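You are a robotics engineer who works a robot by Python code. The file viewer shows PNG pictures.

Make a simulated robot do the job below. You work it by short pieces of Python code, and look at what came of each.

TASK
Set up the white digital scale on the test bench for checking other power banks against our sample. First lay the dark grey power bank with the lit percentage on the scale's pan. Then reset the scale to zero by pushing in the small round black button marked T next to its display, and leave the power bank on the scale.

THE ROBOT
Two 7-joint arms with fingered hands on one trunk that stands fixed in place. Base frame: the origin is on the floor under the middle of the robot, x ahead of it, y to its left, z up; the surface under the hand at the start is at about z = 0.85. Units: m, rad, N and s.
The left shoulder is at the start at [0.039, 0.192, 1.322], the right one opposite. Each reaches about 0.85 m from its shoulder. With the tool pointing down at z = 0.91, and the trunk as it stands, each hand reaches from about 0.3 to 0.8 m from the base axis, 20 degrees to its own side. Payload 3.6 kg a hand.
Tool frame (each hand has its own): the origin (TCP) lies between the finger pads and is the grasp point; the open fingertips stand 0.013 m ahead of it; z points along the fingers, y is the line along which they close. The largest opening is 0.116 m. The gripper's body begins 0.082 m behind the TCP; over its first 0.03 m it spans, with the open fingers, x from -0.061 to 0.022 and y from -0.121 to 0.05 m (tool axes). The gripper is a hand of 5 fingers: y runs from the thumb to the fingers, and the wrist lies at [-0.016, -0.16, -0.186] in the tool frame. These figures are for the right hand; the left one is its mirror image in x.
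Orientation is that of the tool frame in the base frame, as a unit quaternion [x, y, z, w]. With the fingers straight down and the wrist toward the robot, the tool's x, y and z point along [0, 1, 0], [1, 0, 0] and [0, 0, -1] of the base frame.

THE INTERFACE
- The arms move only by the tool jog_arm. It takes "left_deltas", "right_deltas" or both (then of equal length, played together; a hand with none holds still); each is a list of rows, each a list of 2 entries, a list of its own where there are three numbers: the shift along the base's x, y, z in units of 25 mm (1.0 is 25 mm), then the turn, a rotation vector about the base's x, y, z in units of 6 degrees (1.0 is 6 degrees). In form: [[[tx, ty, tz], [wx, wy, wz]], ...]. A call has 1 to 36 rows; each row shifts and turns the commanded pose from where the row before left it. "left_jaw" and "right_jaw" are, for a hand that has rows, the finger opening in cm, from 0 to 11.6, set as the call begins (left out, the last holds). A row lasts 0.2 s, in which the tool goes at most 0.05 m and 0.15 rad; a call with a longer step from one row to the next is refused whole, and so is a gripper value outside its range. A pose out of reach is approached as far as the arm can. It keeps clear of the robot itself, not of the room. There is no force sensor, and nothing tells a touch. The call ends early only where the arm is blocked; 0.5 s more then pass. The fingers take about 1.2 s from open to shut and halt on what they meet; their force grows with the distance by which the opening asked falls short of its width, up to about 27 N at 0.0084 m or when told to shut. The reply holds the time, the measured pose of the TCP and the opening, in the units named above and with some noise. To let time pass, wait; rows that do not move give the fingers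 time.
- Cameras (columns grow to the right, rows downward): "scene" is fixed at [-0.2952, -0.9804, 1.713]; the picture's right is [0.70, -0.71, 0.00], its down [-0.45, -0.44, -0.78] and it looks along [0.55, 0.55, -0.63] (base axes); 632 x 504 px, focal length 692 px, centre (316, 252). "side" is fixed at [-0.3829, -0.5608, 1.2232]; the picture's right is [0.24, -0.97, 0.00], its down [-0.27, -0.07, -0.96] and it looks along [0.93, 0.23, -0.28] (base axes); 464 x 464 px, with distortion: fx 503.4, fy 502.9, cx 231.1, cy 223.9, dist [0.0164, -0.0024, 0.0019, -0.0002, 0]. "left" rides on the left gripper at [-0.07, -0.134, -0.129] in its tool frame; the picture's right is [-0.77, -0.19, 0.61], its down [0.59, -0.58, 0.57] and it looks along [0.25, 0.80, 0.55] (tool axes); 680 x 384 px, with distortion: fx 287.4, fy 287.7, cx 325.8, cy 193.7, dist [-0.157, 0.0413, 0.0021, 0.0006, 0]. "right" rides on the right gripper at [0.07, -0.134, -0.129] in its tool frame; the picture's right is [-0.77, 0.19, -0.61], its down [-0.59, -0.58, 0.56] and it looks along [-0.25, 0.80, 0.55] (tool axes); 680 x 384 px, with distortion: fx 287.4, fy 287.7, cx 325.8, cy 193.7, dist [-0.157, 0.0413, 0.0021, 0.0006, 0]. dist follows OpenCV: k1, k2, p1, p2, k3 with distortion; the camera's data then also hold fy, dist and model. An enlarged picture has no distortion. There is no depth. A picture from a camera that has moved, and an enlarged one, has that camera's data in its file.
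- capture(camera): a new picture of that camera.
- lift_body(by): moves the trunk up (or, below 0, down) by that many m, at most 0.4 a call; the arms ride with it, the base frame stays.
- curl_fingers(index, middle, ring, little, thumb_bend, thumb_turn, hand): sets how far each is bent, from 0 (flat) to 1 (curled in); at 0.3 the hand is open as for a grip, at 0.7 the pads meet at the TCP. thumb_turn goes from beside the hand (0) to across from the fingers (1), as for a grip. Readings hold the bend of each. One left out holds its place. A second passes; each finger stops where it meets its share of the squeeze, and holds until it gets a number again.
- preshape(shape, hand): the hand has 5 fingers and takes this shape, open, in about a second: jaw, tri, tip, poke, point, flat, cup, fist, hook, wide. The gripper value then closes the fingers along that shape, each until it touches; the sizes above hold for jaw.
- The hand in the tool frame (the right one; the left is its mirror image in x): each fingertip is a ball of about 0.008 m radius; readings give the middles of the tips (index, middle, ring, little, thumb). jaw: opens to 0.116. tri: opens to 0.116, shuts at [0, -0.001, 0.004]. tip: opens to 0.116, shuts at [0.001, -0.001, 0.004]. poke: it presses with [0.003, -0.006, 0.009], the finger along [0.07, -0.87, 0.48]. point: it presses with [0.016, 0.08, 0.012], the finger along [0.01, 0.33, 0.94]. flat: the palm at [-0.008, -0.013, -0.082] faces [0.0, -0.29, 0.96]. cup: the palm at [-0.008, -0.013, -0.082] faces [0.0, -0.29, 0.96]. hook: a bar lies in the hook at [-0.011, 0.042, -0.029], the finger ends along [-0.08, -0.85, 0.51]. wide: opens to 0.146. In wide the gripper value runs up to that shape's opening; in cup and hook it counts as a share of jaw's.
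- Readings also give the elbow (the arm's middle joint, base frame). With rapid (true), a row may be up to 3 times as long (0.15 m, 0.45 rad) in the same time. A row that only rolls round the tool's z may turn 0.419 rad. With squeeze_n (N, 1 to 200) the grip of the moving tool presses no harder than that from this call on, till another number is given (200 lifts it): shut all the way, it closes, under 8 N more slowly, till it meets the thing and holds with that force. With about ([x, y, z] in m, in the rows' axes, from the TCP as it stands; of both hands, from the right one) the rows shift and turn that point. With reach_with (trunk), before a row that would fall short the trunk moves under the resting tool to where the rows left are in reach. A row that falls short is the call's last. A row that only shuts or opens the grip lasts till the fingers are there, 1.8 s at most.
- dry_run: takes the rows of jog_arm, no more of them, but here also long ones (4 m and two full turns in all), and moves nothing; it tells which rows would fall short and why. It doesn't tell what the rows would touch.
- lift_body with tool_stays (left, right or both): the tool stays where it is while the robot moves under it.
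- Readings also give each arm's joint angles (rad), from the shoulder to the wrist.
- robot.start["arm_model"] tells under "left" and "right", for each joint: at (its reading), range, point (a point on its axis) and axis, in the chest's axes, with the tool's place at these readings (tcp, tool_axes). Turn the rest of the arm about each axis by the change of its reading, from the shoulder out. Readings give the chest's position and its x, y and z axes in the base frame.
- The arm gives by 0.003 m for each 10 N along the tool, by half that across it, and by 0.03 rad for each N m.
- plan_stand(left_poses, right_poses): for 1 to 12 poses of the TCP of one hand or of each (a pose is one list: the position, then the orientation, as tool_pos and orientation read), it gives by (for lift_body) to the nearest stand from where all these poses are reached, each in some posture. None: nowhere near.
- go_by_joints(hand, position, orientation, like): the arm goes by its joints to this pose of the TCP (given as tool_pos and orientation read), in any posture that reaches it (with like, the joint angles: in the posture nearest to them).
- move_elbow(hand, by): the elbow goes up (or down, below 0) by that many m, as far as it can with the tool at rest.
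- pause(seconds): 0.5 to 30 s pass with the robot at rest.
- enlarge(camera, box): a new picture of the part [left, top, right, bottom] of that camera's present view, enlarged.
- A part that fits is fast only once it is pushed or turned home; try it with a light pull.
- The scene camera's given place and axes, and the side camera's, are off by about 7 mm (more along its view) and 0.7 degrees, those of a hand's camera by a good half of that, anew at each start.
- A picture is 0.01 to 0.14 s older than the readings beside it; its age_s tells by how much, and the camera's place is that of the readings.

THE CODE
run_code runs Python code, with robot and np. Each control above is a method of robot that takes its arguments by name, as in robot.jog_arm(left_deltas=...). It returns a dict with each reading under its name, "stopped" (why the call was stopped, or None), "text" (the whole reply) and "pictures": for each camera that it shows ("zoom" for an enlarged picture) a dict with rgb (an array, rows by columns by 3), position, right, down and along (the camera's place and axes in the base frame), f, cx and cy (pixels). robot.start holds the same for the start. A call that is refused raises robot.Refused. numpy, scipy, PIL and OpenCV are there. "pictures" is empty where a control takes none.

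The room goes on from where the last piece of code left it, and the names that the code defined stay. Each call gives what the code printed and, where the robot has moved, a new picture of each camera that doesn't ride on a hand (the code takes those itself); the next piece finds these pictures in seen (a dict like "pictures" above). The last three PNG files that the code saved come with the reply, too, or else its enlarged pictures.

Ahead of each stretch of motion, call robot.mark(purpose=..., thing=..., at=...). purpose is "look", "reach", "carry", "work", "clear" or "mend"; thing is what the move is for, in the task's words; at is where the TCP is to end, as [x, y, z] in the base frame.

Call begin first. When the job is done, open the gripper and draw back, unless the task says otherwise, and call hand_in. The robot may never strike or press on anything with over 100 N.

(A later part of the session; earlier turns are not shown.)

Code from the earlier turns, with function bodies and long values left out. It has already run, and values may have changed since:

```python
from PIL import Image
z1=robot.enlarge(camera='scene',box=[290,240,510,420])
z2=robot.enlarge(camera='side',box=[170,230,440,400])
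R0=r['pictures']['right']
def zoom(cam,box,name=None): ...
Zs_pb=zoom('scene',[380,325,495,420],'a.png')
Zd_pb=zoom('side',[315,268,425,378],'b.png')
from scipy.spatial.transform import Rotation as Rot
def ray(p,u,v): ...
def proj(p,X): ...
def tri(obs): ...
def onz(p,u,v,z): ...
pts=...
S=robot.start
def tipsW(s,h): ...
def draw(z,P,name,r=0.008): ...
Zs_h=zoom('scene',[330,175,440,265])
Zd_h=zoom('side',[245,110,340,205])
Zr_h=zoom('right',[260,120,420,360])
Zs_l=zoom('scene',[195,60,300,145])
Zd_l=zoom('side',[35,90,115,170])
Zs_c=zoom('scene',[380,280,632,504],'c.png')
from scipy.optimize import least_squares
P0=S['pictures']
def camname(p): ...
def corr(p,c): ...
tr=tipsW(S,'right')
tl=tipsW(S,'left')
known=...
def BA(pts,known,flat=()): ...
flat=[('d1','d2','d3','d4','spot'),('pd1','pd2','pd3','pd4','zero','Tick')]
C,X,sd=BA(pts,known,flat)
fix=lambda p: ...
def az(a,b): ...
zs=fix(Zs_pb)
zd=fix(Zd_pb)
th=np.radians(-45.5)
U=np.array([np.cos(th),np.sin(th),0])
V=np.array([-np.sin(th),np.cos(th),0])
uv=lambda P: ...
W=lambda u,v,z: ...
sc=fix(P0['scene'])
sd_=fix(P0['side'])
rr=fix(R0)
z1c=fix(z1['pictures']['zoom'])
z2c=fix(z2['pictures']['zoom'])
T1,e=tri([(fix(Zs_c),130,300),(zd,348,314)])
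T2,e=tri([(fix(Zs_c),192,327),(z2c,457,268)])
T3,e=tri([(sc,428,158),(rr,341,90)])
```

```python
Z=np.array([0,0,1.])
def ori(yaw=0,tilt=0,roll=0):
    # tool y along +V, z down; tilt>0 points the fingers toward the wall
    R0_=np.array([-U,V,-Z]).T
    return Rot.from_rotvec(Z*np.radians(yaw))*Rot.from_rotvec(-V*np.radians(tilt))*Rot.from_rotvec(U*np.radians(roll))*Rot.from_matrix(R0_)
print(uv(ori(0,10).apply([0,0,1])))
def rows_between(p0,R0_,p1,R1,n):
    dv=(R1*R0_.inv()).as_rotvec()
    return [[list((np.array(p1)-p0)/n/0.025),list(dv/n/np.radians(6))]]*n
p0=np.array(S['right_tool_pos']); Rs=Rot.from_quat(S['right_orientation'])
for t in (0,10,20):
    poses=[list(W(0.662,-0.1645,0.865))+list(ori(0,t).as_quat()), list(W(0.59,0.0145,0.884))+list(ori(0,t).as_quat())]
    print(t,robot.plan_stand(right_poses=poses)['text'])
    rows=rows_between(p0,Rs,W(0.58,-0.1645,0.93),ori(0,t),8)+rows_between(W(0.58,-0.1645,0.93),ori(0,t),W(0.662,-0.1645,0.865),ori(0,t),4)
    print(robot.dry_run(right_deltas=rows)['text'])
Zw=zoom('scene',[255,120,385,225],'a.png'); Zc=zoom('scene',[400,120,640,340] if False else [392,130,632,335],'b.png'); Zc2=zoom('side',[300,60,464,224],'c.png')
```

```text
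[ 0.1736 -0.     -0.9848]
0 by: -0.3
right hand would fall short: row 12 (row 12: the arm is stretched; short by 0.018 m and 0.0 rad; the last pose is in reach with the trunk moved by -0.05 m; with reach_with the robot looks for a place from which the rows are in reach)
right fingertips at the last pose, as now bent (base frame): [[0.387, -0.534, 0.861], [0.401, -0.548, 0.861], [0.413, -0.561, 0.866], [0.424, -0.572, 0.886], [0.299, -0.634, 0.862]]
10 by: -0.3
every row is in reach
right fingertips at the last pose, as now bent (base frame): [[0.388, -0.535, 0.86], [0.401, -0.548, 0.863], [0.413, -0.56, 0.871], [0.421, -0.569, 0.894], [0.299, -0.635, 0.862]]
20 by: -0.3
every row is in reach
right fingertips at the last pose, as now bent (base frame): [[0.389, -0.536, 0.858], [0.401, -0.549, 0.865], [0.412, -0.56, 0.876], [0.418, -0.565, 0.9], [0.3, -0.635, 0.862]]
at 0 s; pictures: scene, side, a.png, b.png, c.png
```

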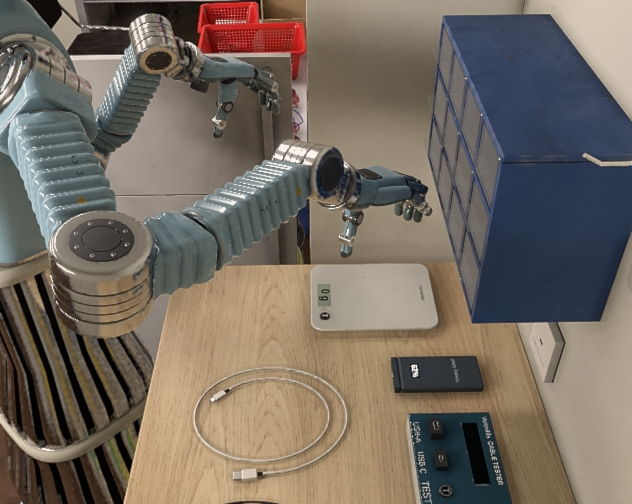

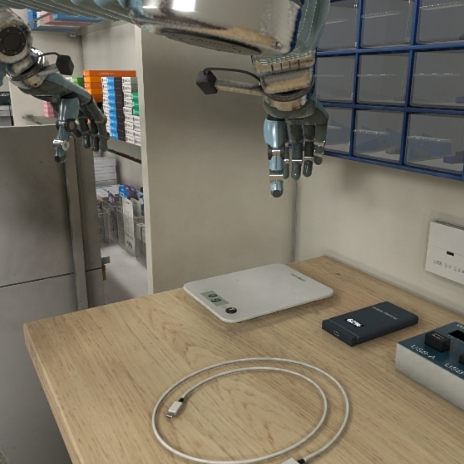

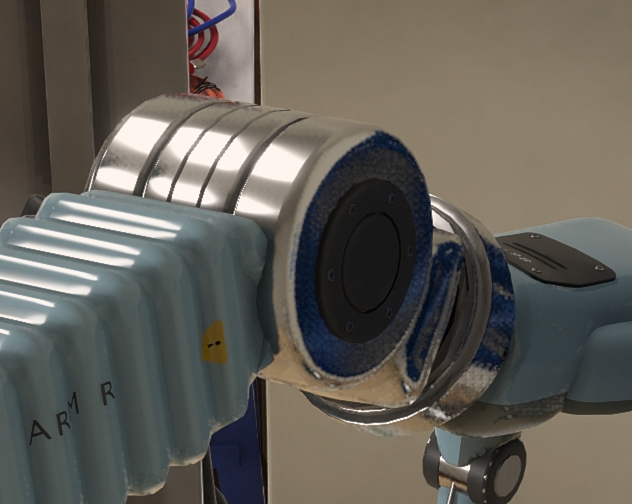

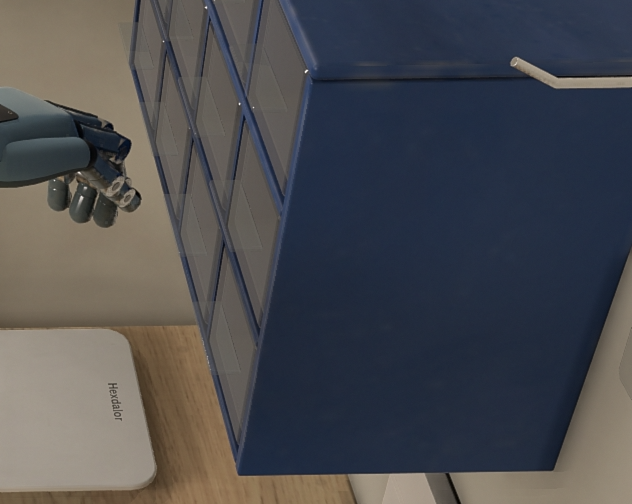

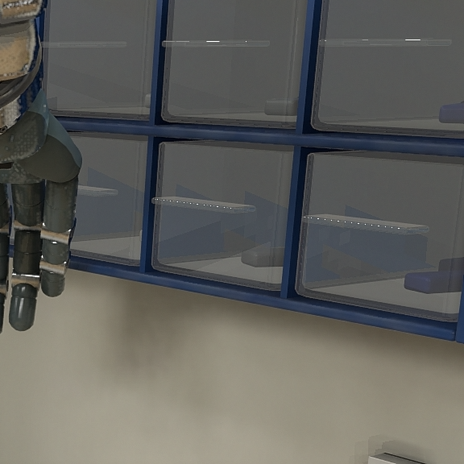

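```python
am=S['arm_model']['right']
def FK(q,chest_p,chest_ax):
    Rm=np.eye(3); t=np.zeros(3); P=[];A=[]
    for i in range(7):
        p=np.array(am['point'][i]); a=np.array(am['axis'][i]); a=a/np.linalg.norm(a)
        P.append(Rm@p+t); A.append(Rm@a)
        Ri=Rot.from_rotvec(a*(q[i]-am['at'][i])).as_matrix()
        t=t+Rm@(p-Ri@p); Rm=Rm@Ri
    Cm=np.array(chest_ax).T; cp=np.array(chest_p)
    return cp+Cm@(Rm@np.array(am['tcp'])+t), Cm@Rm@np.array(am['tool_axes']).T, np.array(P)@Cm.T+cp, np.array(A)@Cm.T
q0=np.array(S['right_joint angles'])
tcp,Rt,Pj,Aj=FK(q0,S['chest position'],S['chest axes']); print(tcp,Pj,Aj[5])
def cyl(c,a,r,h,n=24):
    e1=np.cross(a,[0.3,0.5,0.8]);e1/=np.linalg.norm(e1);e2=np.cross(a,e1)
    return np.array([c+s*h*a+r*(np.cos(t)*e1+np.sin(t)*e2) for s in(-1,0,1) for t in np.linspace(0,2*np.pi,n,endpoint=False)])
draw(fix(Zw),cyl(Pj[5],Aj[5],0.031,0.04),'a.png',r=0.0005)
lo,hi=np.array(am['range']).T
def IK(p,Rr,qs,cp,ca):
    def f(q):
        a,b,_,_=FK(q,cp,ca); return np.r_[(a-p)*10,(Rot.from_matrix(b)*Rr.inv()).as_rotvec()*2,(q-qs)*0.01]
    s=least_squares(f,np.clip(qs,lo+1e-3,hi-1e-3),bounds=(lo,hi)); return s.x,np.linalg.norm(s.fun[:6])
def cabd(Pts):
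    Q=np.array([uv(p) for p in Pts]); d=np.maximum(np.maximum(np.array([0.668,-0.292,1.095])-Q,Q-np.array([0.85,0.11,1.4])),0)
    d2=np.maximum(np.maximum(np.array([0.65,-0.27,1.125])-Q,Q-np.array([0.85,0.11,1.4])),0)
    return min(np.linalg.norm(d,axis=1).min(),np.linalg.norm(d2,axis=1).min())
for dz in (0,-0.1,-0.15):
  cp=np.array(S['chest position'])+[0,0,dz]; q=q0.copy(); print('dz',dz)
  for (u,v,z) in [(0.56,-0.12,0.95),(0.57,-0.1645,0.93),(0.61,-0.1645,0.895),(0.64,-0.1645,0.876),(0.662,-0.1645,0.865),(0.65,-0.1645,0.88),(0.62,-0.15,0.90),(0.595,-0.10,0.91),(0.59,0.0145,0.884)]:
    q,e=IK(W(u,v,z),ori(0,10),q,cp,S['chest axes']); _,_,Pj,Aj=FK(q,cp,S['chest axes'])
    print((u,v,z),q.round(2),round(e,4),'elb',uv(Pj[3]).round(2),'wr',uv(Pj[5]).round(3),'clr',round(cabd(cyl(Pj[5],Aj[5],0.033,0.043)),3))
for a,b in [((290,56),(76,127)),((262,57),(62,127))]:
    print(tri([(sc,*a),(sd_,*b)]))
zoom('scene',[60,0,330,290],'b.png'); zoom('side',[0,90,200,340],'c.png');
```

```text
[ 0.355  -0.4523  1.0751] [[ 0.0274 -0.1244  1.3195]
 [ 0.0129 -0.1905  1.3261]
 [-0.0269 -0.2745  1.3146]
 [-0.0933 -0.4823  1.2834]
 [ 0.0016 -0.4972  1.2727]
 [ 0.195  -0.4686  1.2614]
 [ 0.2359 -0.4686  1.2246]] [ 0.1539 -0.9734  0.1697]
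dz 0
(0.56, -0.12, 0.95) [-0.43  0.88  0.54  1.59  1.77 -1.2  -1.45] 0.0002 elb [ 0.26 -0.36  1.15] wr [ 0.544 -0.28   1.136] clr 0.072
(0.57, -0.1645, 0.93) [-0.42  0.88  0.56  1.4   1.82 -1.27 -1.62] 0.0 elb [ 0.27 -0.35  1.15] wr [ 0.554 -0.325  1.116] clr 0.071
(0.61, -0.1645, 0.895) [-0.22  0.9   0.48  1.1   1.79 -1.31 -1.76] 0.0001 elb [ 0.31 -0.32  1.14] wr [ 0.594 -0.325  1.081] clr 0.036
(0.64, -0.1645, 0.876) [-0.04  0.93  0.42  0.83  1.76 -1.35 -1.9 ] 0.0001 elb [ 0.35 -0.29  1.14] wr [ 0.624 -0.325  1.062] clr 0.012
(0.662, -0.1645, 0.865) [ 0.15  0.96  0.36  0.52  1.73 -1.39 -2.05] 0.0002 elb [ 0.38 -0.25  1.15] wr [ 0.646 -0.325  1.051] clr 0.025
(0.65, -0.1645, 0.88) [ 0.01  0.95  0.41  0.76  1.75 -1.37 -1.92] 0.0001 elb [ 0.36 -0.28  1.15] wr [ 0.634 -0.325  1.066] clr 0.008
(0.62, -0.15, 0.9) [-0.18  0.91  0.47  1.1   1.76 -1.31 -1.73] 0.0001 elb [ 0.32 -0.31  1.14] wr [ 0.604 -0.31   1.086] clr 0.019
(0.595, -0.1, 0.91) [-0.24  0.85  0.44  1.37  1.7  -1.21 -1.54] 0.0 elb [ 0.3  -0.32  1.13] wr [ 0.579 -0.26   1.096] clr 0.045
(0.59, 0.0145, 0.884) [-0.07  0.75  0.25  1.45  1.49 -1.08 -1.34] 0.0 elb [ 0.31 -0.27  1.1 ] wr [ 0.574 -0.146  1.07 ] clr 0.061
dz -0.1
(0.56, -0.12, 0.95) [-0.51  1.01  0.72  1.73  1.86 -1.28 -1.24] 0.0002 elb [ 0.27 -0.38  1.09] wr [ 0.544 -0.28   1.136] clr 0.064
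(0.57, -0.1645, 0.93) [-0.52  0.99  0.74  1.58  1.89 -1.35 -1.4 ] 0.0 elb [ 0.27 -0.38  1.09] wr [ 0.554 -0.325  1.116] clr 0.079
(0.61, -0.1645, 0.895) [-0.35  1.02  0.61  1.34  1.85 -1.36 -1.53] 0.0 elb [ 0.31 -0.35  1.08] wr [ 0.594 -0.325  1.081] clr 0.039
(0.64, -0.1645, 0.876) [-0.2   1.04  0.53  1.14  1.83 -1.39 -1.62] 0.0 elb [ 0.33 -0.33  1.07] wr [ 0.624 -0.325  1.062] clr 0.015
(0.662, -0.1645, 0.865) [-0.08  1.06  0.47  0.97  1.81 -1.42 -1.71] 0.0 elb [ 0.36 -0.31  1.08] wr [ 0.646 -0.325  1.051] clr 0.011
(0.65, -0.1645, 0.88) [-0.16  1.06  0.52  1.08  1.82 -1.41 -1.64] 0.0 elb [ 0.34 -0.32  1.08] wr [ 0.634 -0.325  1.066] clr 0.005
(0.62, -0.15, 0.9) [-0.29  1.03  0.59  1.33  1.83 -1.36 -1.5 ] 0.0 elb [ 0.32 -0.34  1.08] wr [ 0.604 -0.31   1.086] clr 0.024
(0.595, -0.1, 0.91) [-0.33  0.99  0.57  1.57  1.78 -1.27 -1.31] 0.0 elb [ 0.3  -0.35  1.07] wr [ 0.579 -0.26   1.096] clr 0.044
(0.59, 0.0145, 0.884) [-0.12  0.92  0.32  1.67  1.55 -1.14 -1.08] 0.0 elb [ 0.33 -0.3   1.04] wr [ 0.574 -0.146  1.07 ] clr 0.053
dz -0.15
(0.56, -0.12, 0.95) [-0.53  1.07  0.82  1.76  1.9  -1.34 -1.15] 0.0002 elb [ 0.28 -0.38  1.06] wr [ 0.544 -0.28   1.136] clr 0.061
(0.57, -0.1645, 0.93) [-0.54  1.05  0.84  1.62  1.92 -1.41 -1.31] 0.0 elb [ 0.28 -0.38  1.06] wr [ 0.554 -0.325  1.116] clr 0.078
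(0.61, -0.1645, 0.895) [-0.39  1.08  0.7   1.41  1.89 -1.41 -1.43] 0.0 elb [ 0.31 -0.36  1.05] wr [ 0.594 -0.325  1.081] clr 0.041
(0.64, -0.1645, 0.876) [-0.25  1.1   0.6   1.22  1.86 -1.42 -1.52] 0.0 elb [ 0.34 -0.34  1.04] wr [ 0.624 -0.325  1.062] clr 0.02
(0.662, -0.1645, 0.865) [-0.13  1.12  0.53  1.07  1.84 -1.45 -1.59] 0.0 elb [ 0.36 -0.32  1.05] wr [ 0.646 -0.325  1.051] clr 0.008
(0.65, -0.1645, 0.88) [-0.2   1.12  0.58  1.17  1.86 -1.44 -1.53] 0.0 elb [ 0.34 -0.33  1.05] wr [ 0.634 -0.325  1.066] clr 0.009
(0.62, -0.15, 0.9) [-0.33  1.09  0.67  1.4   1.86 -1.41 -1.4 ] 0.0 elb [ 0.32 -0.35  1.05] wr [ 0.604 -0.31   1.086] clr 0.028
(0.595, -0.1, 0.91) [-0.36  1.06  0.65  1.62  1.82 -1.32 -1.22] 0.0 elb [ 0.31 -0.36  1.04] wr [ 0.579 -0.26   1.096] clr 0.042
(0.59, 0.0145, 0.884) [-0.13  1.01  0.37  1.74  1.6  -1.17 -0.98] 0.0 elb [ 0.34 -0.31  1.01] wr [ 0.574 -0.146  1.07 ] clr 0.049
(array([0.6664, 0.0651, 1.1073]), [0.0092, 0.0092])
(array([0.5976, 0.0663, 1.1196]), [0.0006, 0.0006])
at 0 s; pictures: a.png, b.png, c.png
```

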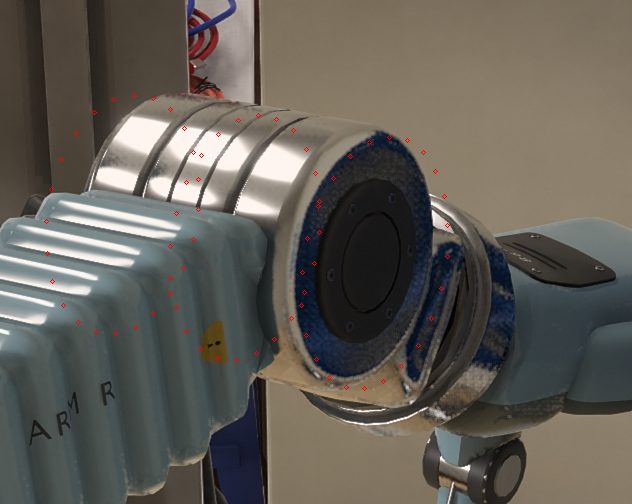

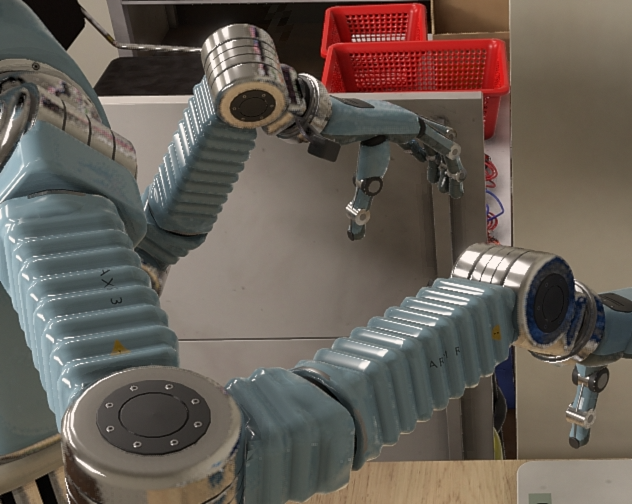

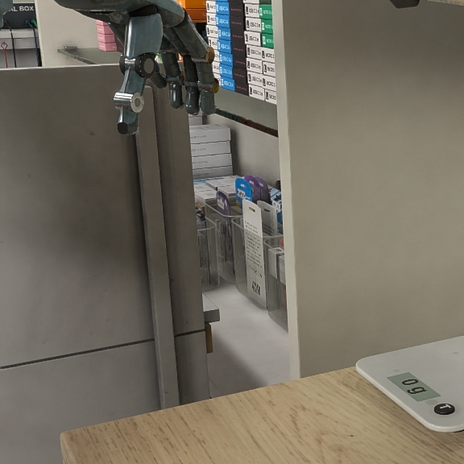

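```python
from scipy.interpolate import PchipInterpolator
from scipy.spatial.transform import Slerp
for ro in (2.5,-2.5): print(ro, uv(ori(0,10,ro).apply([-0.016,-0.16,-0.186])))
RG=ori(0,10,2.5)
print([uv(RG.apply(t)) for t in ([0.009,0.04,0.005],[-0.01,0.04,0.004],[0,-0.04,0.0035])])
def path(Ps,Rs_,n,ease=True):
    Ps=np.array(Ps); d=np.linalg.norm(np.diff(Ps,axis=0),axis=1)+0.15*np.array([(b*a.inv()).magnitude() for a,b in zip(Rs_[:-1],Rs_[1:])])
    s=np.r_[0,np.cumsum(d)]/d.sum(); t=np.linspace(0,1,n+1)
    if ease: t=0.35*t+0.65*(0.5-0.5*np.cos(np.pi*t))
    t=np.clip(t,0,1); s[-1]=1
    P=PchipInterpolator(s,Ps,axis=0)(t); Q=Slerp(s,Rot.concatenate(Rs_))(t)
    rows=[[list(map(float,(P[i+1]-P[i])/0.025)),list(map(float,(Q[i+1]*Q[i].inv()).as_rotvec()/np.radians(6)))] for i in range(n)]
    return rows,P,Q
def check(P,Q,q,cp,ca):
    out=[]
    for p,r_ in zip(P,Q):
        q,e=IK(p,r_,q,cp,ca); _,_,Pj,Aj=FK(q,cp,ca); out.append(round(cabd(cyl(Pj[5],Aj[5],0.031,0.036)),3))
    print('wrist clearance',np.array(out),q.round(2)); return q
cp=np.array(S['chest position']); ca=S['chest axes']
rows1,P,Q=path([p0,W(0.578,-0.1645,1.015)],[Rs,RG],9)
q=check(P,Q,q0,cp,ca); print(robot.dry_run(right_deltas=rows1)['text'])
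_,P,Q=path([W(0.578,-0.1645,0.915),W(0.61,-0.1645,0.885),W(0.64,-0.1645,0.870),W(0.66,-0.1645,0.865)],[RG]*4,8)
q=check(P,Q,q,cp+[0,0,-0.1],ca)
_,P,Q=path([W(0.66,-0.1645,0.865),W(0.654,-0.1645,0.874),W(0.62,-0.16,0.895),W(0.593,-0.11,0.908),W(0.59,-0.01,0.905),W(0.59,0.0145,0.89)],[RG]*6,14)
q=check(P,Q,q,cp+[0,0,-0.1],ca)
```

```text
2.5 [-0.0153 -0.168   0.1789]
-2.5 [-0.0177 -0.1517  0.1927]
[array([-0.0083,  0.0402, -0.0048]), array([ 0.0102,  0.0401, -0.0005]), array([ 0.0009, -0.0398, -0.0052])]
wrist clearance [0.131 0.127 0.12  0.11  0.099 0.09  0.086 0.082 0.075 0.071] [-0.54  1.05  0.64  1.48  2.02 -1.27 -1.53]
every row is in reach
right fingertips at the last pose, as now bent (base frame): [[0.329, -0.475, 1.013], [0.342, -0.488, 1.016], [0.354, -0.5, 1.024], [0.362, -0.509, 1.047], [0.241, -0.575, 1.01]]
wrist clearance [0.071 0.067 0.062 0.057 0.044 0.032 0.028 0.029 0.031] [-0.1   1.1   0.38  0.92  1.96 -1.38 -1.77]
wrist clearance [0.031 0.025 0.019 0.025 0.038 0.038 0.047 0.053 0.055 0.056 0.054 0.053
 0.053 0.055 0.058] [-0.18  1.06  0.22  1.66  1.74 -0.98 -1.14]
at 0 s; pictures: scene, side
```

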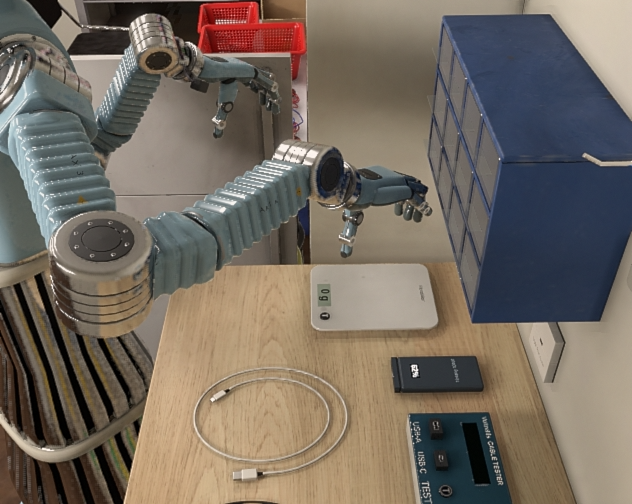

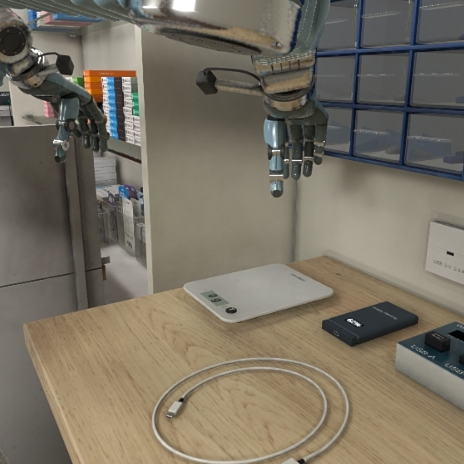

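```python
def show(r):
    print('stopped',r['stopped'],'t',r['time'],'uv',uv(np.array(r['right_tool_pos'])),'open',r['right_opening'],r['right_shape'],r['right_bend'])
    print(' q',r['right_joint angles'],'elbow',uv(np.array(r['right_elbow'])),'chest',r['chest position'])
    print(' tips',np.array([uv(t) for t in tipsW(r,'right')]).round(4).tolist())
robot.mark(purpose='reach',thing='dark grey power bank',at=list(map(float,W(0.66,-0.1645,0.865))))
r=robot.preshape(shape='tri',hand='right'); show(r); print(r['right_fingertips'])
r=robot.jog_arm(right_deltas=rows1,right_jaw=9.4); show(r)
print((Rot.from_quat(r['right_orientation'])*RG.inv()).as_rotvec())
H1=robot.capture(camera='right')['pictures']['right']; rH1=r
Image.fromarray(H1['rgb']).resize((1360,768),Image.LANCZOS).save('h1.png')
```

```text
stopped None t 0.9 uv [ 0.5722 -0.0644  1.0733] open 0.1067 tri [0.3, 0.3, 0.93, 0.92, 0.36, 0.98]
 q [-0.822, 1.257, 0.658, 2.145, 1.213, -0.689, 0.232] elbow [ 0.2794 -0.4064  1.2815] chest [0.0076, -0.0004, 1.32]
 tips [[0.6111, -0.0102, 1.0684], [0.6262, -0.024, 1.0682], [0.5732, -0.102, 1.1207], [0.5791, -0.1111, 1.1251], [0.526, -0.1121, 1.0703]]
[[0.0103, 0.066, 0.0049], [-0.0102, 0.0667, 0.0051], [-0.027, -0.0261, -0.0474], [-0.0376, -0.0285, -0.0518], [-0.0004, -0.0664, 0.003]]
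stopped None t 3.4 uv [ 0.5779 -0.1637  1.0163] open 0.093 tri [0.38, 0.38, 0.95, 0.96, 0.38, 0.98]
 q [-0.56, 1.065, 0.635, 1.494, 2.046, -1.25, -1.532] elbow [ 0.2774 -0.383   1.2085] chest [0.009, -0.0008, 1.3185]
 tips [[0.5694, -0.1094, 1.0125], [0.5872, -0.1087, 1.0147], [0.594, -0.1926, 1.0692], [0.604, -0.1949, 1.0815], [0.5794, -0.2186, 1.0092]]
[-0.0007 -0.0044  0.0033]
at 3 s; pictures: scene, side, h1.png
```

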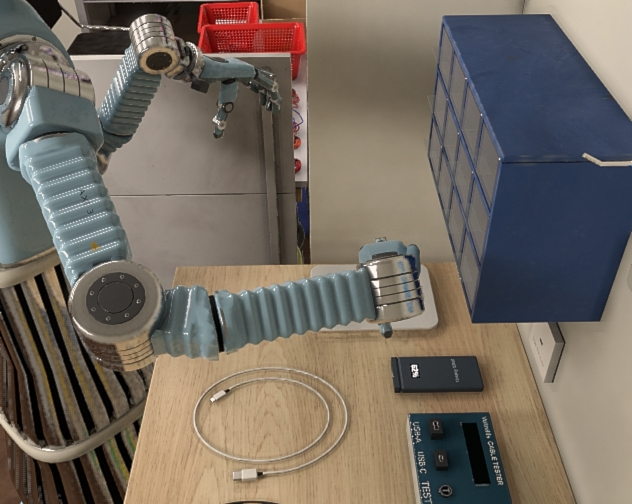

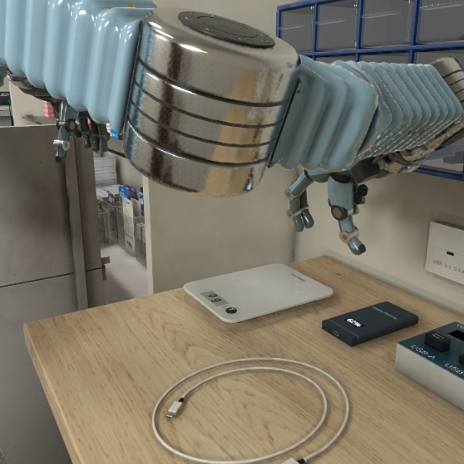

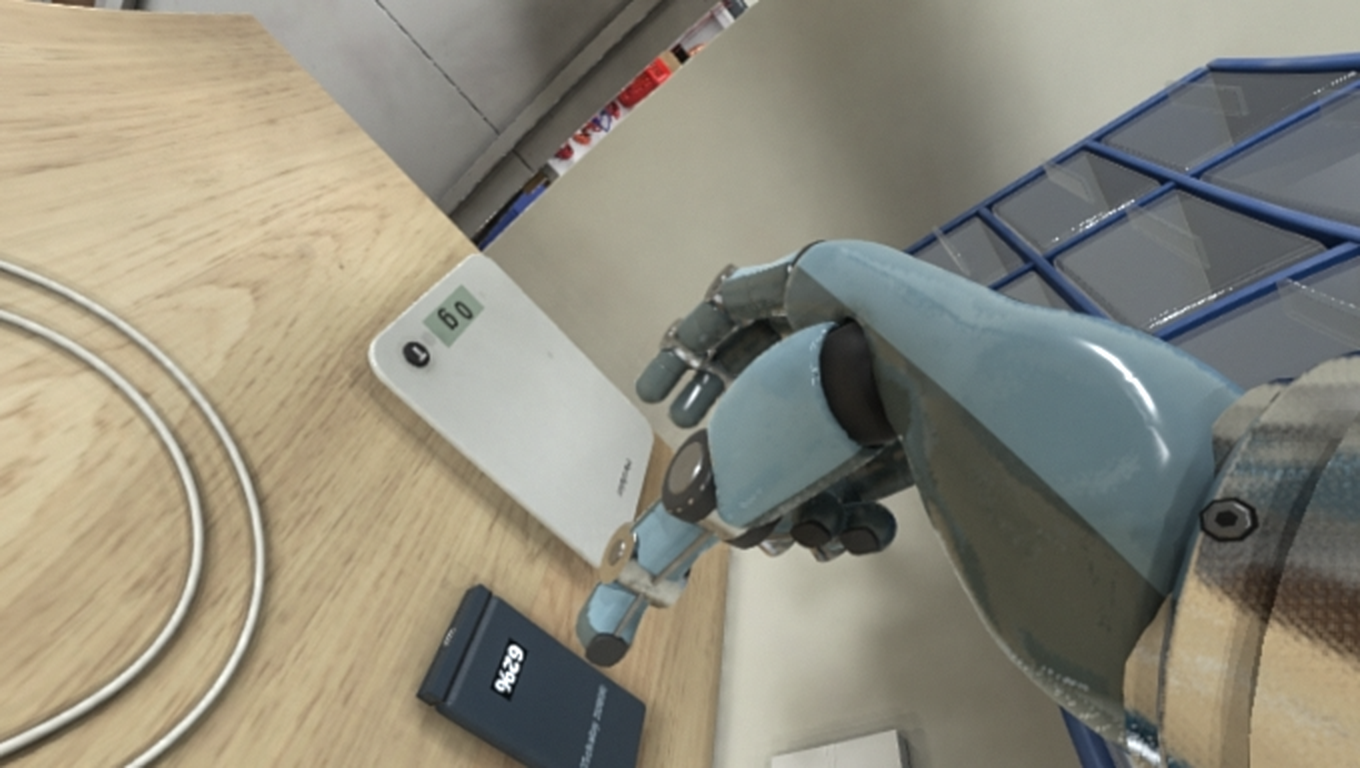

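```python
A1=zoom('right',[195,280,335,384],'a.png'); B1=zoom('right',[170,120,300,200],'b.png')
for z in (A1,B1):
    print({k:proj(fix(z),X[k]).round(1).tolist() for k in X})
```

```text
{'d1': [250.5, -447.4], 'd2': [289.8, -408.5], 'd3': [230.8, -343.5], 'd4': [184.4, -386.4], 'T': [179.8, -336.4], 'spot': [396.4, -332.8], 'pd1': [327.2, 130.8], 'pd2': [357.0, 152.8], 'pd3': [323.5, 243.2], 'pd4': [288.1, 220.5], 'cap1': [277.3, 38.4], 'cap2': [184.8, 233.7], 'cap2b': [159.8, 245.6], 'zero': [478.6, 216.6], 'Tick': [444.9, 356.0]}
{'d1': [339.0, 107.3], 'd2': [395.7, 163.3], 'd3': [310.7, 257.0], 'd4': [243.8, 195.2], 'T': [237.1, 267.3], 'spot': [549.2, 272.4], 'pd1': [449.5, 940.5], 'pd2': [492.5, 972.3], 'pd3': [444.3, 1102.5], 'pd4': [393.2, 1069.8], 'cap1': [377.7, 807.4], 'cap2': [244.3, 1088.9], 'cap2b': [208.3, 1106.1], 'zero': [667.7, 1064.3], 'Tick': [619.2, 1265.1]}
at 3 s; pictures: a.png, b.png
```

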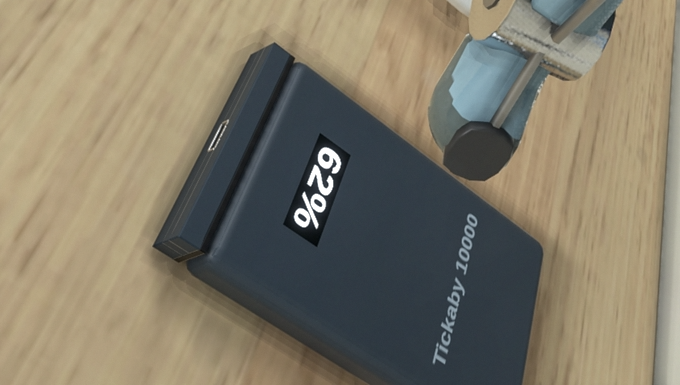

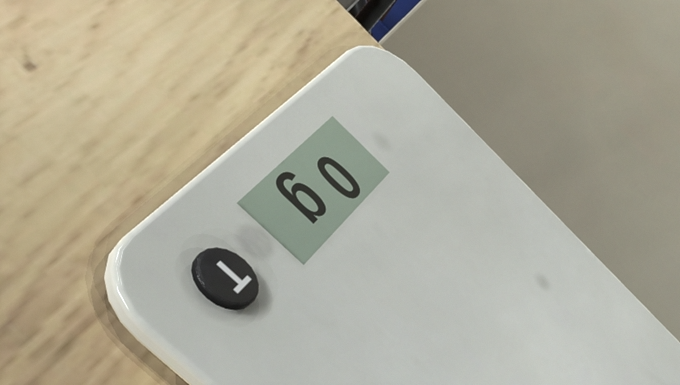

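```python
for k,(a,b) in {'d1':(332.5,116.5),'d2':(389.5,173),'d3':(304,264.5),'d4':(237,203),'T':(230,276),'spot':(543,282)}.items(): pts[k].append((B1,a,b))
for k,(a,b) in {'pd1':(320.5,133),'pd2':(350.5,155),'pd3':(317.5,247),'pd4':(283,224),'cap1':(276,42),'cap2':(179,235),'cap2b':(153,245.5),'zero':(472,220),'Tick':(440,359)}.items(): pts[k].append((A1,a,b))
r=robot.lift_body(by=-0.10); show(r); rH2=r
print(r['left_tool_pos'],r['chest axes'],(Rot.from_quat(r['right_orientation'])*RG.inv()).as_rotvec())
C,X,sd=BA(pts,known,flat)
for k in X: print(k,uv(X[k]),sd[k])
H2=robot.capture(camera='right')['pictures']['right']
Image.fromarray(H2['rgb']).resize((1360,768),Image.LANCZOS).save('h1.png')
A2=zoom('right',[240,200,400,330],'a.png'); B2=zoom('right',[200,60,340,150],'b.png')
for z in (A2,B2):
    print({k:proj(fix(z),X[k]).round(1).tolist() for k in X})
```

```text
stopped None t 5.2 uv [ 0.5778 -0.1647  0.9169] open 0.093 tri [0.38, 0.38, 0.95, 0.96, 0.38, 0.98]
 q [-0.368, 0.857, 0.843, 1.52, 1.775, -1.513, -1.456] elbow [ 0.274  -0.3435  1.0486] chest [0.0209, -0.001, 1.2215]
 tips [[0.5692, -0.1104, 0.9129], [0.587, -0.1097, 0.9151], [0.594, -0.1935, 0.9699], [0.604, -0.1957, 0.9821], [0.5793, -0.2196, 0.9099]]
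[0.4245, -0.0769, 0.9968] [[0.9975, 0.0, -0.0708], [0.0, 1.0, 0.0002], [0.0708, -0.0002, 0.9975]] [-0.0018 -0.0018  0.0031]
cost 33.329003870853164 181
[[-0.0082  0.0034 -0.0075 -0.004  -0.0031  0.0134]
 [-0.004  -0.     -0.0036 -0.002   0.0006  0.004 ]
 [ 0.0009  0.0032 -0.0035 -0.0017 -0.0062  0.0002]]
d1 [0.482  0.046  0.8655] [0.0008 0.0008 0.0009]
d2 [0.506  0.046  0.8655] [0.0008 0.0008 0.0009]
d3 [ 0.5064 -0.0142  0.8656] [0.0007 0.0007 0.0009]
d4 [ 0.4823 -0.0144  0.8657] [0.0007 0.0008 0.0009]
T [ 0.4944 -0.0395  0.8682] [0.0007 0.0007 0.001 ]
spot [0.5679 0.0635 0.8654] [0.0009 0.0007 0.0009]
pd1 [ 0.6301 -0.1502  0.864 ] [0.0006 0.0005 0.0011]
pd2 [ 0.6437 -0.1504  0.8641] [0.0006 0.0005 0.0011]
pd3 [ 0.6435 -0.1802  0.864 ] [0.0008 0.0005 0.0011]
pd4 [ 0.6294 -0.1802  0.8639] [0.0008 0.0005 0.0011]
cap1 [ 0.6009 -0.1334  0.8624] [0.0006 0.0005 0.0011]
cap2 [ 0.6013 -0.1973  0.8628] [0.001  0.0006 0.0014]
cap2b [ 0.6016 -0.1975  0.8492] [0.0009 0.0006 0.0015]
zero [ 0.7012 -0.1427  0.864 ] [0.0007 0.0005 0.0011]
Tick [ 0.7009 -0.1878  0.8641] [0.0007 0.0005 0.0011]
{'d1': [212.9, -292.7], 'd2': [250.0, -250.9], 'd3': [209.1, -202.7], 'd4': [164.8, -250.0], 'T': [168.4, -206.6], 'spot': [345.4, -165.6], 'pd1': [350.6, 262.3], 'pd2': [379.0, 287.1], 'pd3': [363.3, 376.5], 'pd4': [330.1, 350.2], 'cap1': [295.9, 166.8], 'cap2': [239.9, 354.1], 'cap2b': [205.4, 368.9], 'zero': [488.3, 361.4], 'Tick': [483.2, 500.3]}
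{'d1': [373.7, 177.6], 'd2': [424.6, 235.0], 'd3': [368.5, 301.0], 'd4': [307.9, 236.3], 'T': [312.8, 295.7], 'spot': [555.4, 352.0], 'pd1': [562.5, 938.6], 'pd2': [601.5, 972.6], 'pd3': [580.0, 1095.2], 'pd4': [534.5, 1059.1], 'cap1': [487.5, 807.7], 'cap2': [410.8, 1064.5], 'cap2b': [363.4, 1084.8], 'zero': [751.4, 1074.5], 'Tick': [744.3, 1265.0]}
at 5 s; pictures: scene, side, h1.png, a.png, b.png
```

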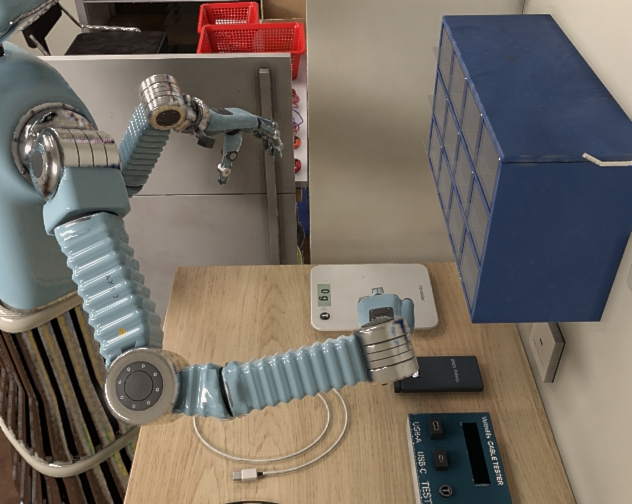

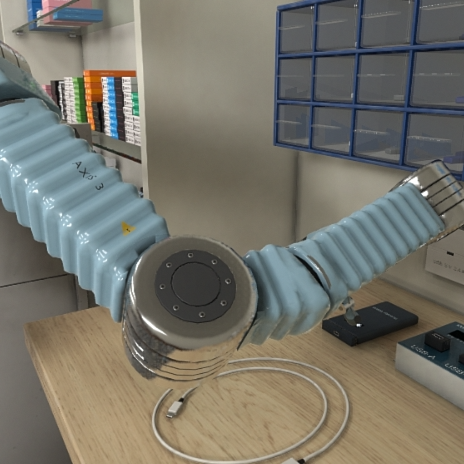

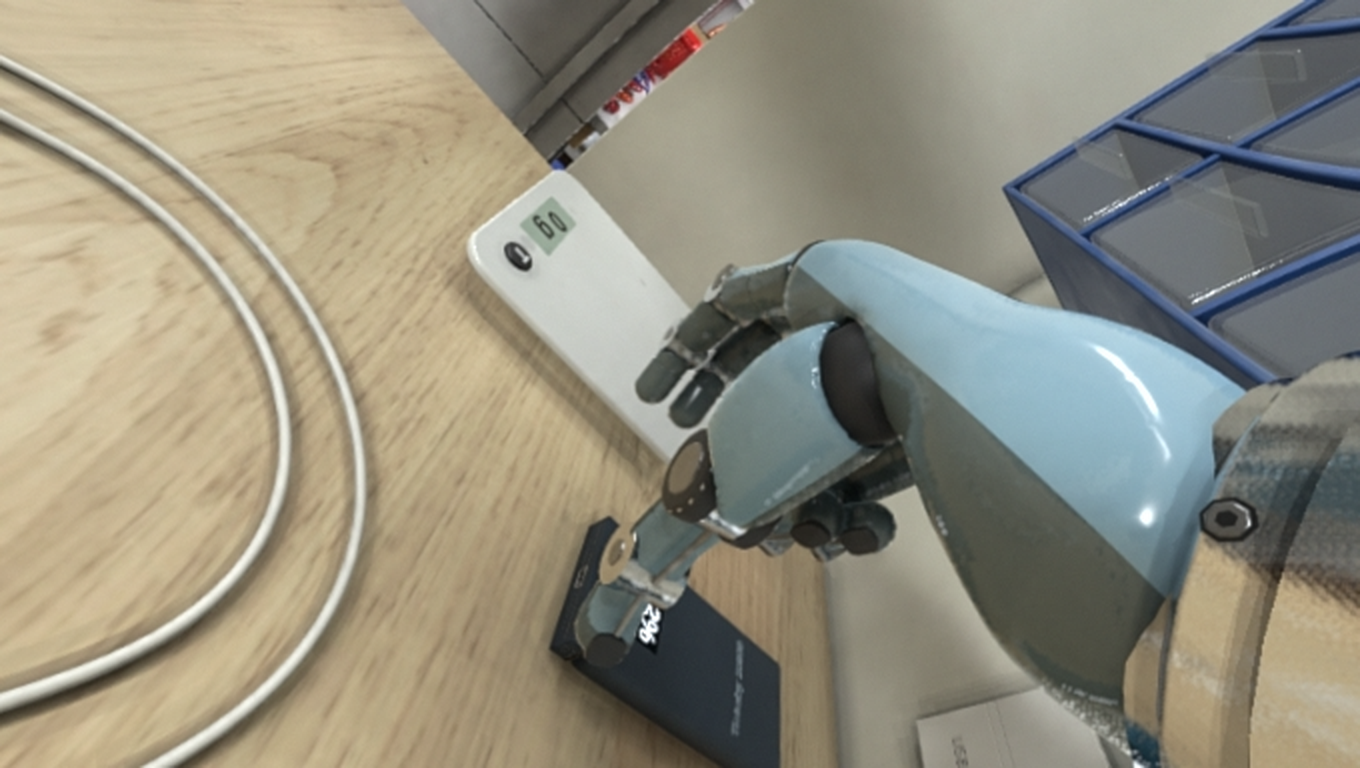

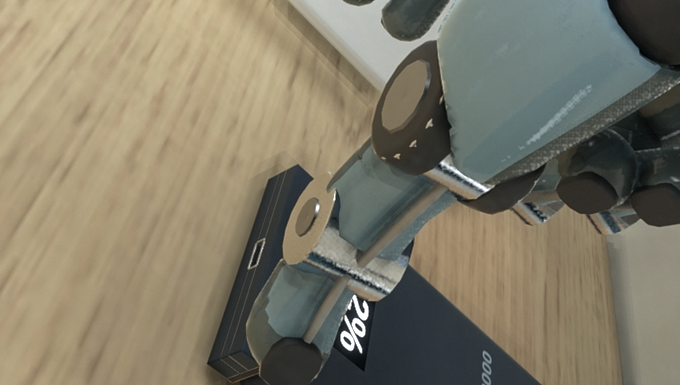

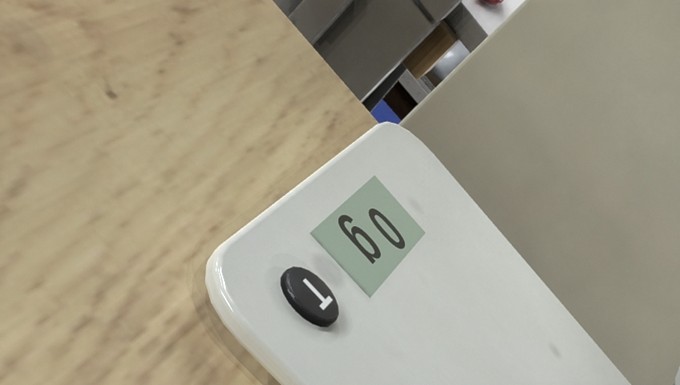

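```python
for k,(a,b) in {'d1':(374.5,175.5),'d2':(425.5,232.5),'d3':(370,298),'d4':(310,233),'T':(314,293),'spot':(556,351)}.items(): pts[k].append((B2,a,b))
for k,(a,b) in {'pd3':(365,374),'cap1':(298,164),'cap2b':(207,364),'zero':(487,357)}.items(): pts[k].append((A2,a,b))
C,X,sd=BA(pts,known,flat)
for k in X: print(k,uv(X[k]),sd[k])
sc=fix(P0['scene']); sd_=fix(P0['side'])
T3,e=tri([(fix(H2),501.5,94),(fix(R0),340,90.5),(sd_,274,145),(sc,428,159)]); print('cab corner',uv(T3),e)
print(uv(onz(fix(Zc),239,474,T3[2])),uv(onz(fix(Zc),555,469,T3[2])), uv(onz(fix(Zc2),460,340,T3[2])))
zs=fix(Zs_pb)
for n,(a,b,z) in {'farL':(115,169,.862),'farR':(510,163,.862),'nearLb':(135,360,.852),'nearRb':(545,355,.852),'endTop':(527,185,.863)}.items(): print(n,uv(onz(zs,a,b,z)))
z1c=fix(z1['pictures']['zoom'])
for n,(a,b) in {'scale front':(67,150),'scale left':(230,67),'scale back':(407,150),'scale right':(250,250)}.items(): print(n,uv(onz(z1c,a,b,0.8645)))
q=np.array(r['right_joint angles']); cp=np.array(r['chest position']); ca=r['chest axes']
pc=W(0.578,-0.1645,0.916)
rows2,P,Q=path([pc,W(0.61,-0.165,0.885),W(0.64,-0.165,0.869),W(0.66,-0.165,0.8645)],[RG]*4,8)
q=check(P,Q,q,cp,ca)
_,P,Q=path([W(0.66,-0.1645,0.865),W(0.654,-0.1645,0.874),W(0.62,-0.16,0.895),W(0.593,-0.11,0.908),W(0.59,-0.01,0.905),W(0.59,0.0145,0.89)],[RG]*6,14)
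q=check(P,Q,q,cp,ca)
```

```text
cost 40.609491277645034 201
[[-0.0083  0.004  -0.0066 -0.0034 -0.0029  0.0132]
 [-0.0033  0.0008 -0.0026 -0.0007 -0.      0.004 ]
 [ 0.0005  0.0048 -0.0033  0.0018 -0.0044  0.0014]]
d1 [0.4823 0.0454 0.8664] [0.0007 0.0007 0.0008]
d2 [0.5062 0.0454 0.8664] [0.0007 0.0006 0.0008]
d3 [ 0.5066 -0.0147  0.8665] [0.0006 0.0006 0.0008]
d4 [ 0.4826 -0.0148  0.8666] [0.0006 0.0006 0.0007]
T [ 0.4947 -0.0398  0.8688] [0.0006 0.0006 0.0009]
spot [0.568  0.0629 0.8663] [0.0008 0.0006 0.0008]
pd1 [ 0.6302 -0.1501  0.8641] [0.0006 0.0005 0.0009]
pd2 [ 0.6438 -0.1503  0.8642] [0.0006 0.0005 0.0009]
pd3 [ 0.6436 -0.1801  0.8642] [0.0007 0.0004 0.0009]
pd4 [ 0.6294 -0.1803  0.8641] [0.0007 0.0005 0.001 ]
cap1 [ 0.6011 -0.1333  0.8628] [0.0006 0.0005 0.0009]
cap2 [ 0.6013 -0.1975  0.8633] [0.001  0.0005 0.0013]
cap2b [ 0.6015 -0.1973  0.8497] [0.0009 0.0005 0.0013]
zero [ 0.7009 -0.1424  0.864 ] [0.0007 0.0004 0.0009]
Tick [ 0.7009 -0.1876  0.8642] [0.0006 0.0005 0.001 ]
cab corner [0.6712 0.1018 1.0993] [0.0009, 0.0031, 0.0011, 0.0034]
[ 0.6747 -0.2926  1.0993] [ 0.8348 -0.2919  1.0993] [ 0.6811 -0.2854  1.0993]
farL [ 0.6154 -0.1324  0.862 ]
farR [ 0.7377 -0.1319  0.862 ]
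nearLb [ 0.6154 -0.1992  0.852 ]
nearRb [ 0.7371 -0.1992  0.852 ]
endTop [ 0.7409 -0.142   0.863 ]
scale front [0.4701 0.0211 0.8645]
scale left [0.5809 0.1023 0.8645]
scale back [0.6895 0.0169 0.8645]
scale right [ 0.5818 -0.0711  0.8645]
wrist clearance [0.073 0.069 0.063 0.058 0.045 0.034 0.028 0.029 0.031] [-0.04  0.97  0.65  0.97  1.7  -1.52 -1.73]
wrist clearance [0.03  0.023 0.018 0.026 0.04  0.04  0.049 0.053 0.056 0.055 0.053 0.052
 0.052 0.055 0.057] [-0.09  0.79  0.48  1.7   1.5  -1.28 -1.13]
at 5 s; pictures: none, as the robot has not moved
```

```python
RG2=ori(0,10,1.5)
pg=W(0.661,-0.1653,0.865)
pc=W(0.578,-0.1645,0.916)
rows2,P,Q=path([pc,W(0.61,-0.1653,0.885),W(0.64,-0.1653,0.869),pg],[RG,RG,RG2,RG2],8)
check(P,Q,np.array(r['right_joint angles']),cp,ca)
d=robot.dry_run(right_deltas=rows2); print(d['text'])
if 'every row is in reach' in d['text']:
    r=robot.jog_arm(right_deltas=rows2,right_jaw=8.8); show(r)
    print((Rot.from_quat(r['right_orientation'])*RG2.inv()).as_rotvec())
    H3=robot.capture(camera='right')['pictures']['right']
    Image.fromarray(H3['rgb']).resize((1360,768),Image.LANCZOS).save('h1.png')
    zoom('side',[310,240,440,370],'a.png');zoom('right',[260,130,460,300],'b.png')
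```

```text
wrist clearance [0.073 0.069 0.063 0.058 0.044 0.032 0.025 0.024 0.026] [-0.04  0.98  0.64  0.98  1.69 -1.52 -1.72]
every row is in reach
right fingertips at the last pose, as now bent (base frame): [[0.378, -0.543, 0.861], [0.392, -0.555, 0.864], [0.337, -0.619, 0.92], [0.342, -0.627, 0.93], [0.307, -0.626, 0.86]]
stopped None t 7.2 uv [ 0.662  -0.1651  0.8657] open 0.0885 tri [0.39, 0.39, 0.94, 0.96, 0.4, 0.99]
 q [-0.047, 0.979, 0.648, 0.986, 1.689, -1.518, -1.714] elbow [ 0.3571 -0.2947  1.0598] chest [0.0213, -0.0014, 1.2214]
 tips [[0.6535, -0.1135, 0.8603], [0.6726, -0.1131, 0.8642], [0.6779, -0.1928, 0.9194], [0.6887, -0.1955, 0.93], [0.6633, -0.2176, 0.8599]]
[ 0.0006 -0.0014  0.003 ]
at 7 s; pictures: scene, side, h1.png, a.png, b.png
```

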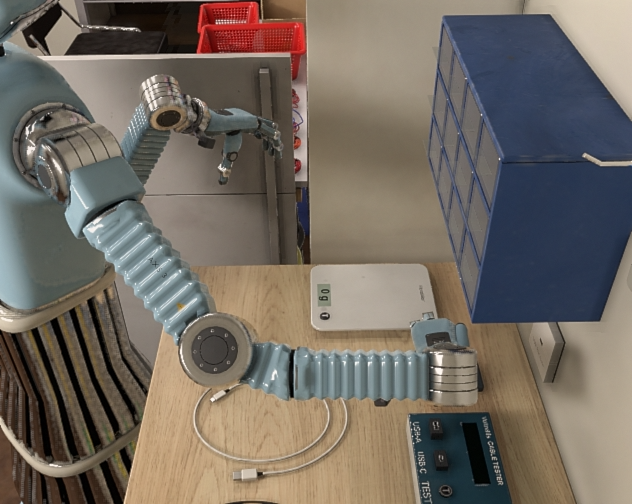

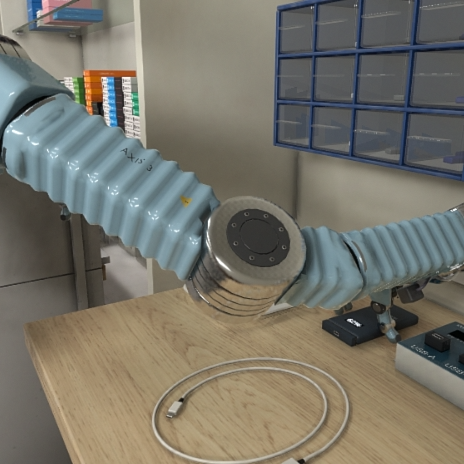

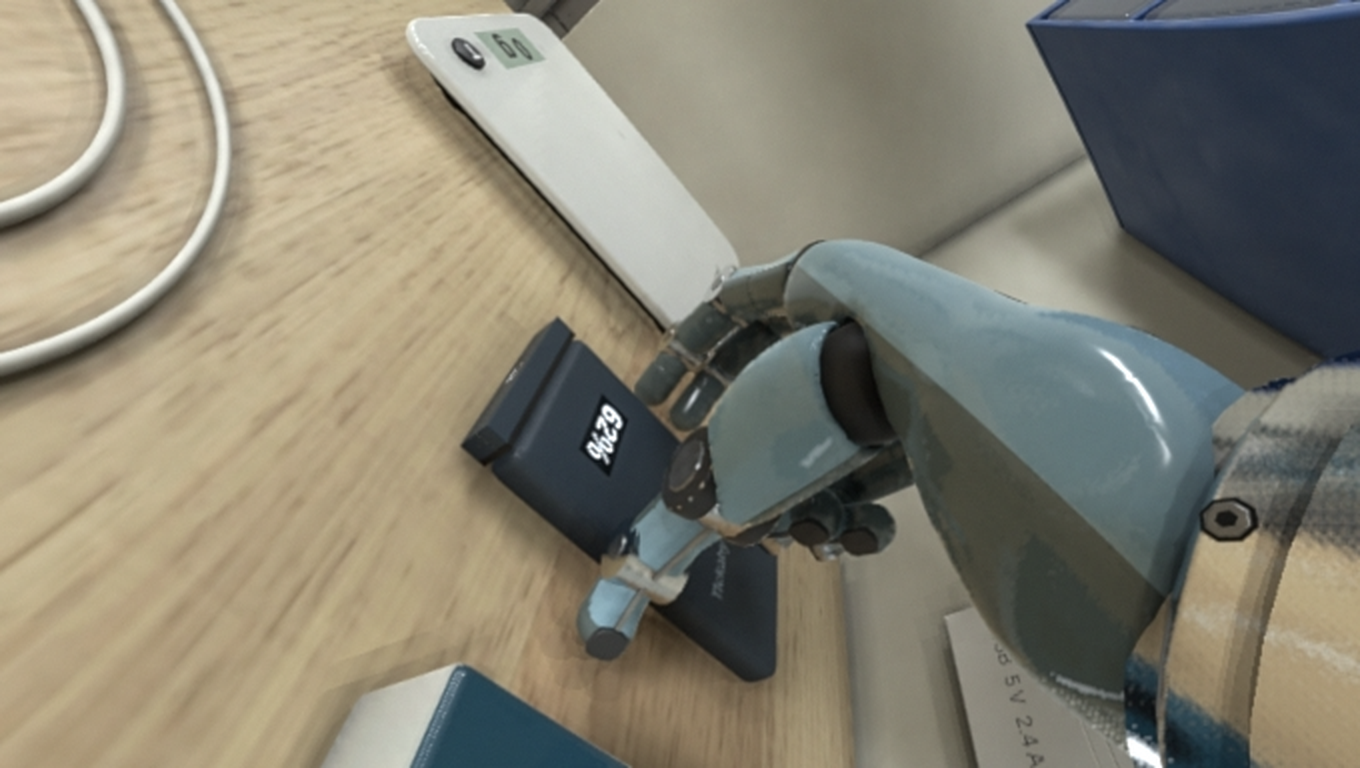

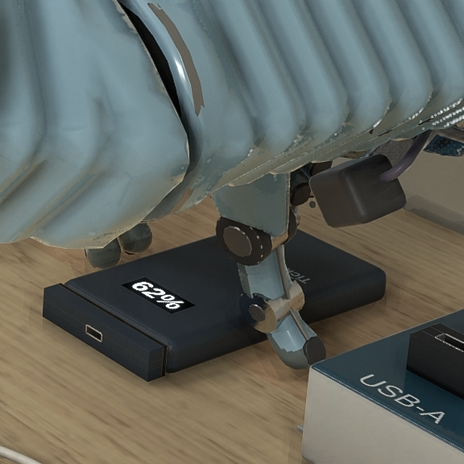

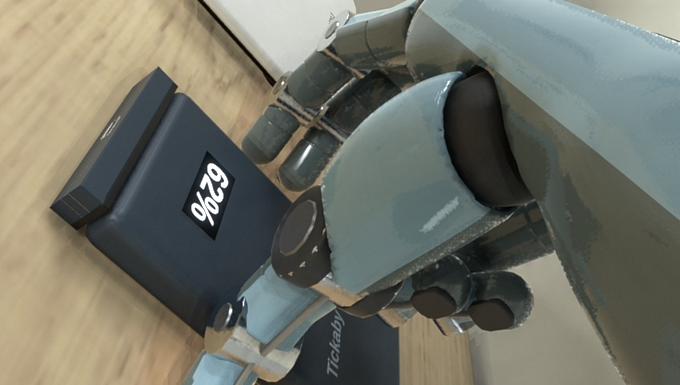

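```python
h=fix(H3)
print({k:(proj(h,X[k])*2).round(1).tolist() for k in ('pd1','pd2','pd3','pd4','cap1','cap2','cap2b','T')})
r=robot.jog_arm(right_deltas=[[[0,0,-0.0013/0.025],[0,0,0]]]+[[[0,0,0],[0,0,0]]]*3,right_jaw=5.3); show(r)
pg=pg+np.array([0,0,-0.0013]); rG=r
H4=robot.capture(camera='right')['pictures']['right']
Image.fromarray(H4['rgb']).resize((1360,768),Image.LANCZOS).save('h1.png')
zoom('side',[320,270,420,370],'a.png');G0=zoom('right',[220,130,420,300],'b.png')
```

```text
{'pd1': [597.8, 397.8], 'pd2': [623.8, 423.4], 'pd3': [603.3, 480.4], 'pd4': [571.6, 452.0], 'cap1': [552.3, 317.8], 'cap2': [479.7, 426.9], 'cap2b': [453.4, 447.6], 'T': [467.3, 53.5]}
stopped None t 8.5 uv [ 0.6627 -0.1645  0.8652] open 0.0692 tri [0.46, 0.47, 0.98, 0.99, 0.46, 1.0]
 q [-0.047, 0.977, 0.648, 0.988, 1.688, -1.517, -1.714] elbow [ 0.3587 -0.2927  1.0572] chest [0.0212, -0.0013, 1.2214]
 tips [[0.6539, -0.1229, 0.8597], [0.673, -0.1229, 0.8626], [0.6784, -0.1931, 0.9252], [0.6882, -0.1938, 0.9349], [0.6634, -0.2057, 0.8596]]
at 8 s; pictures: scene, side, h1.png, a.png, b.png
```

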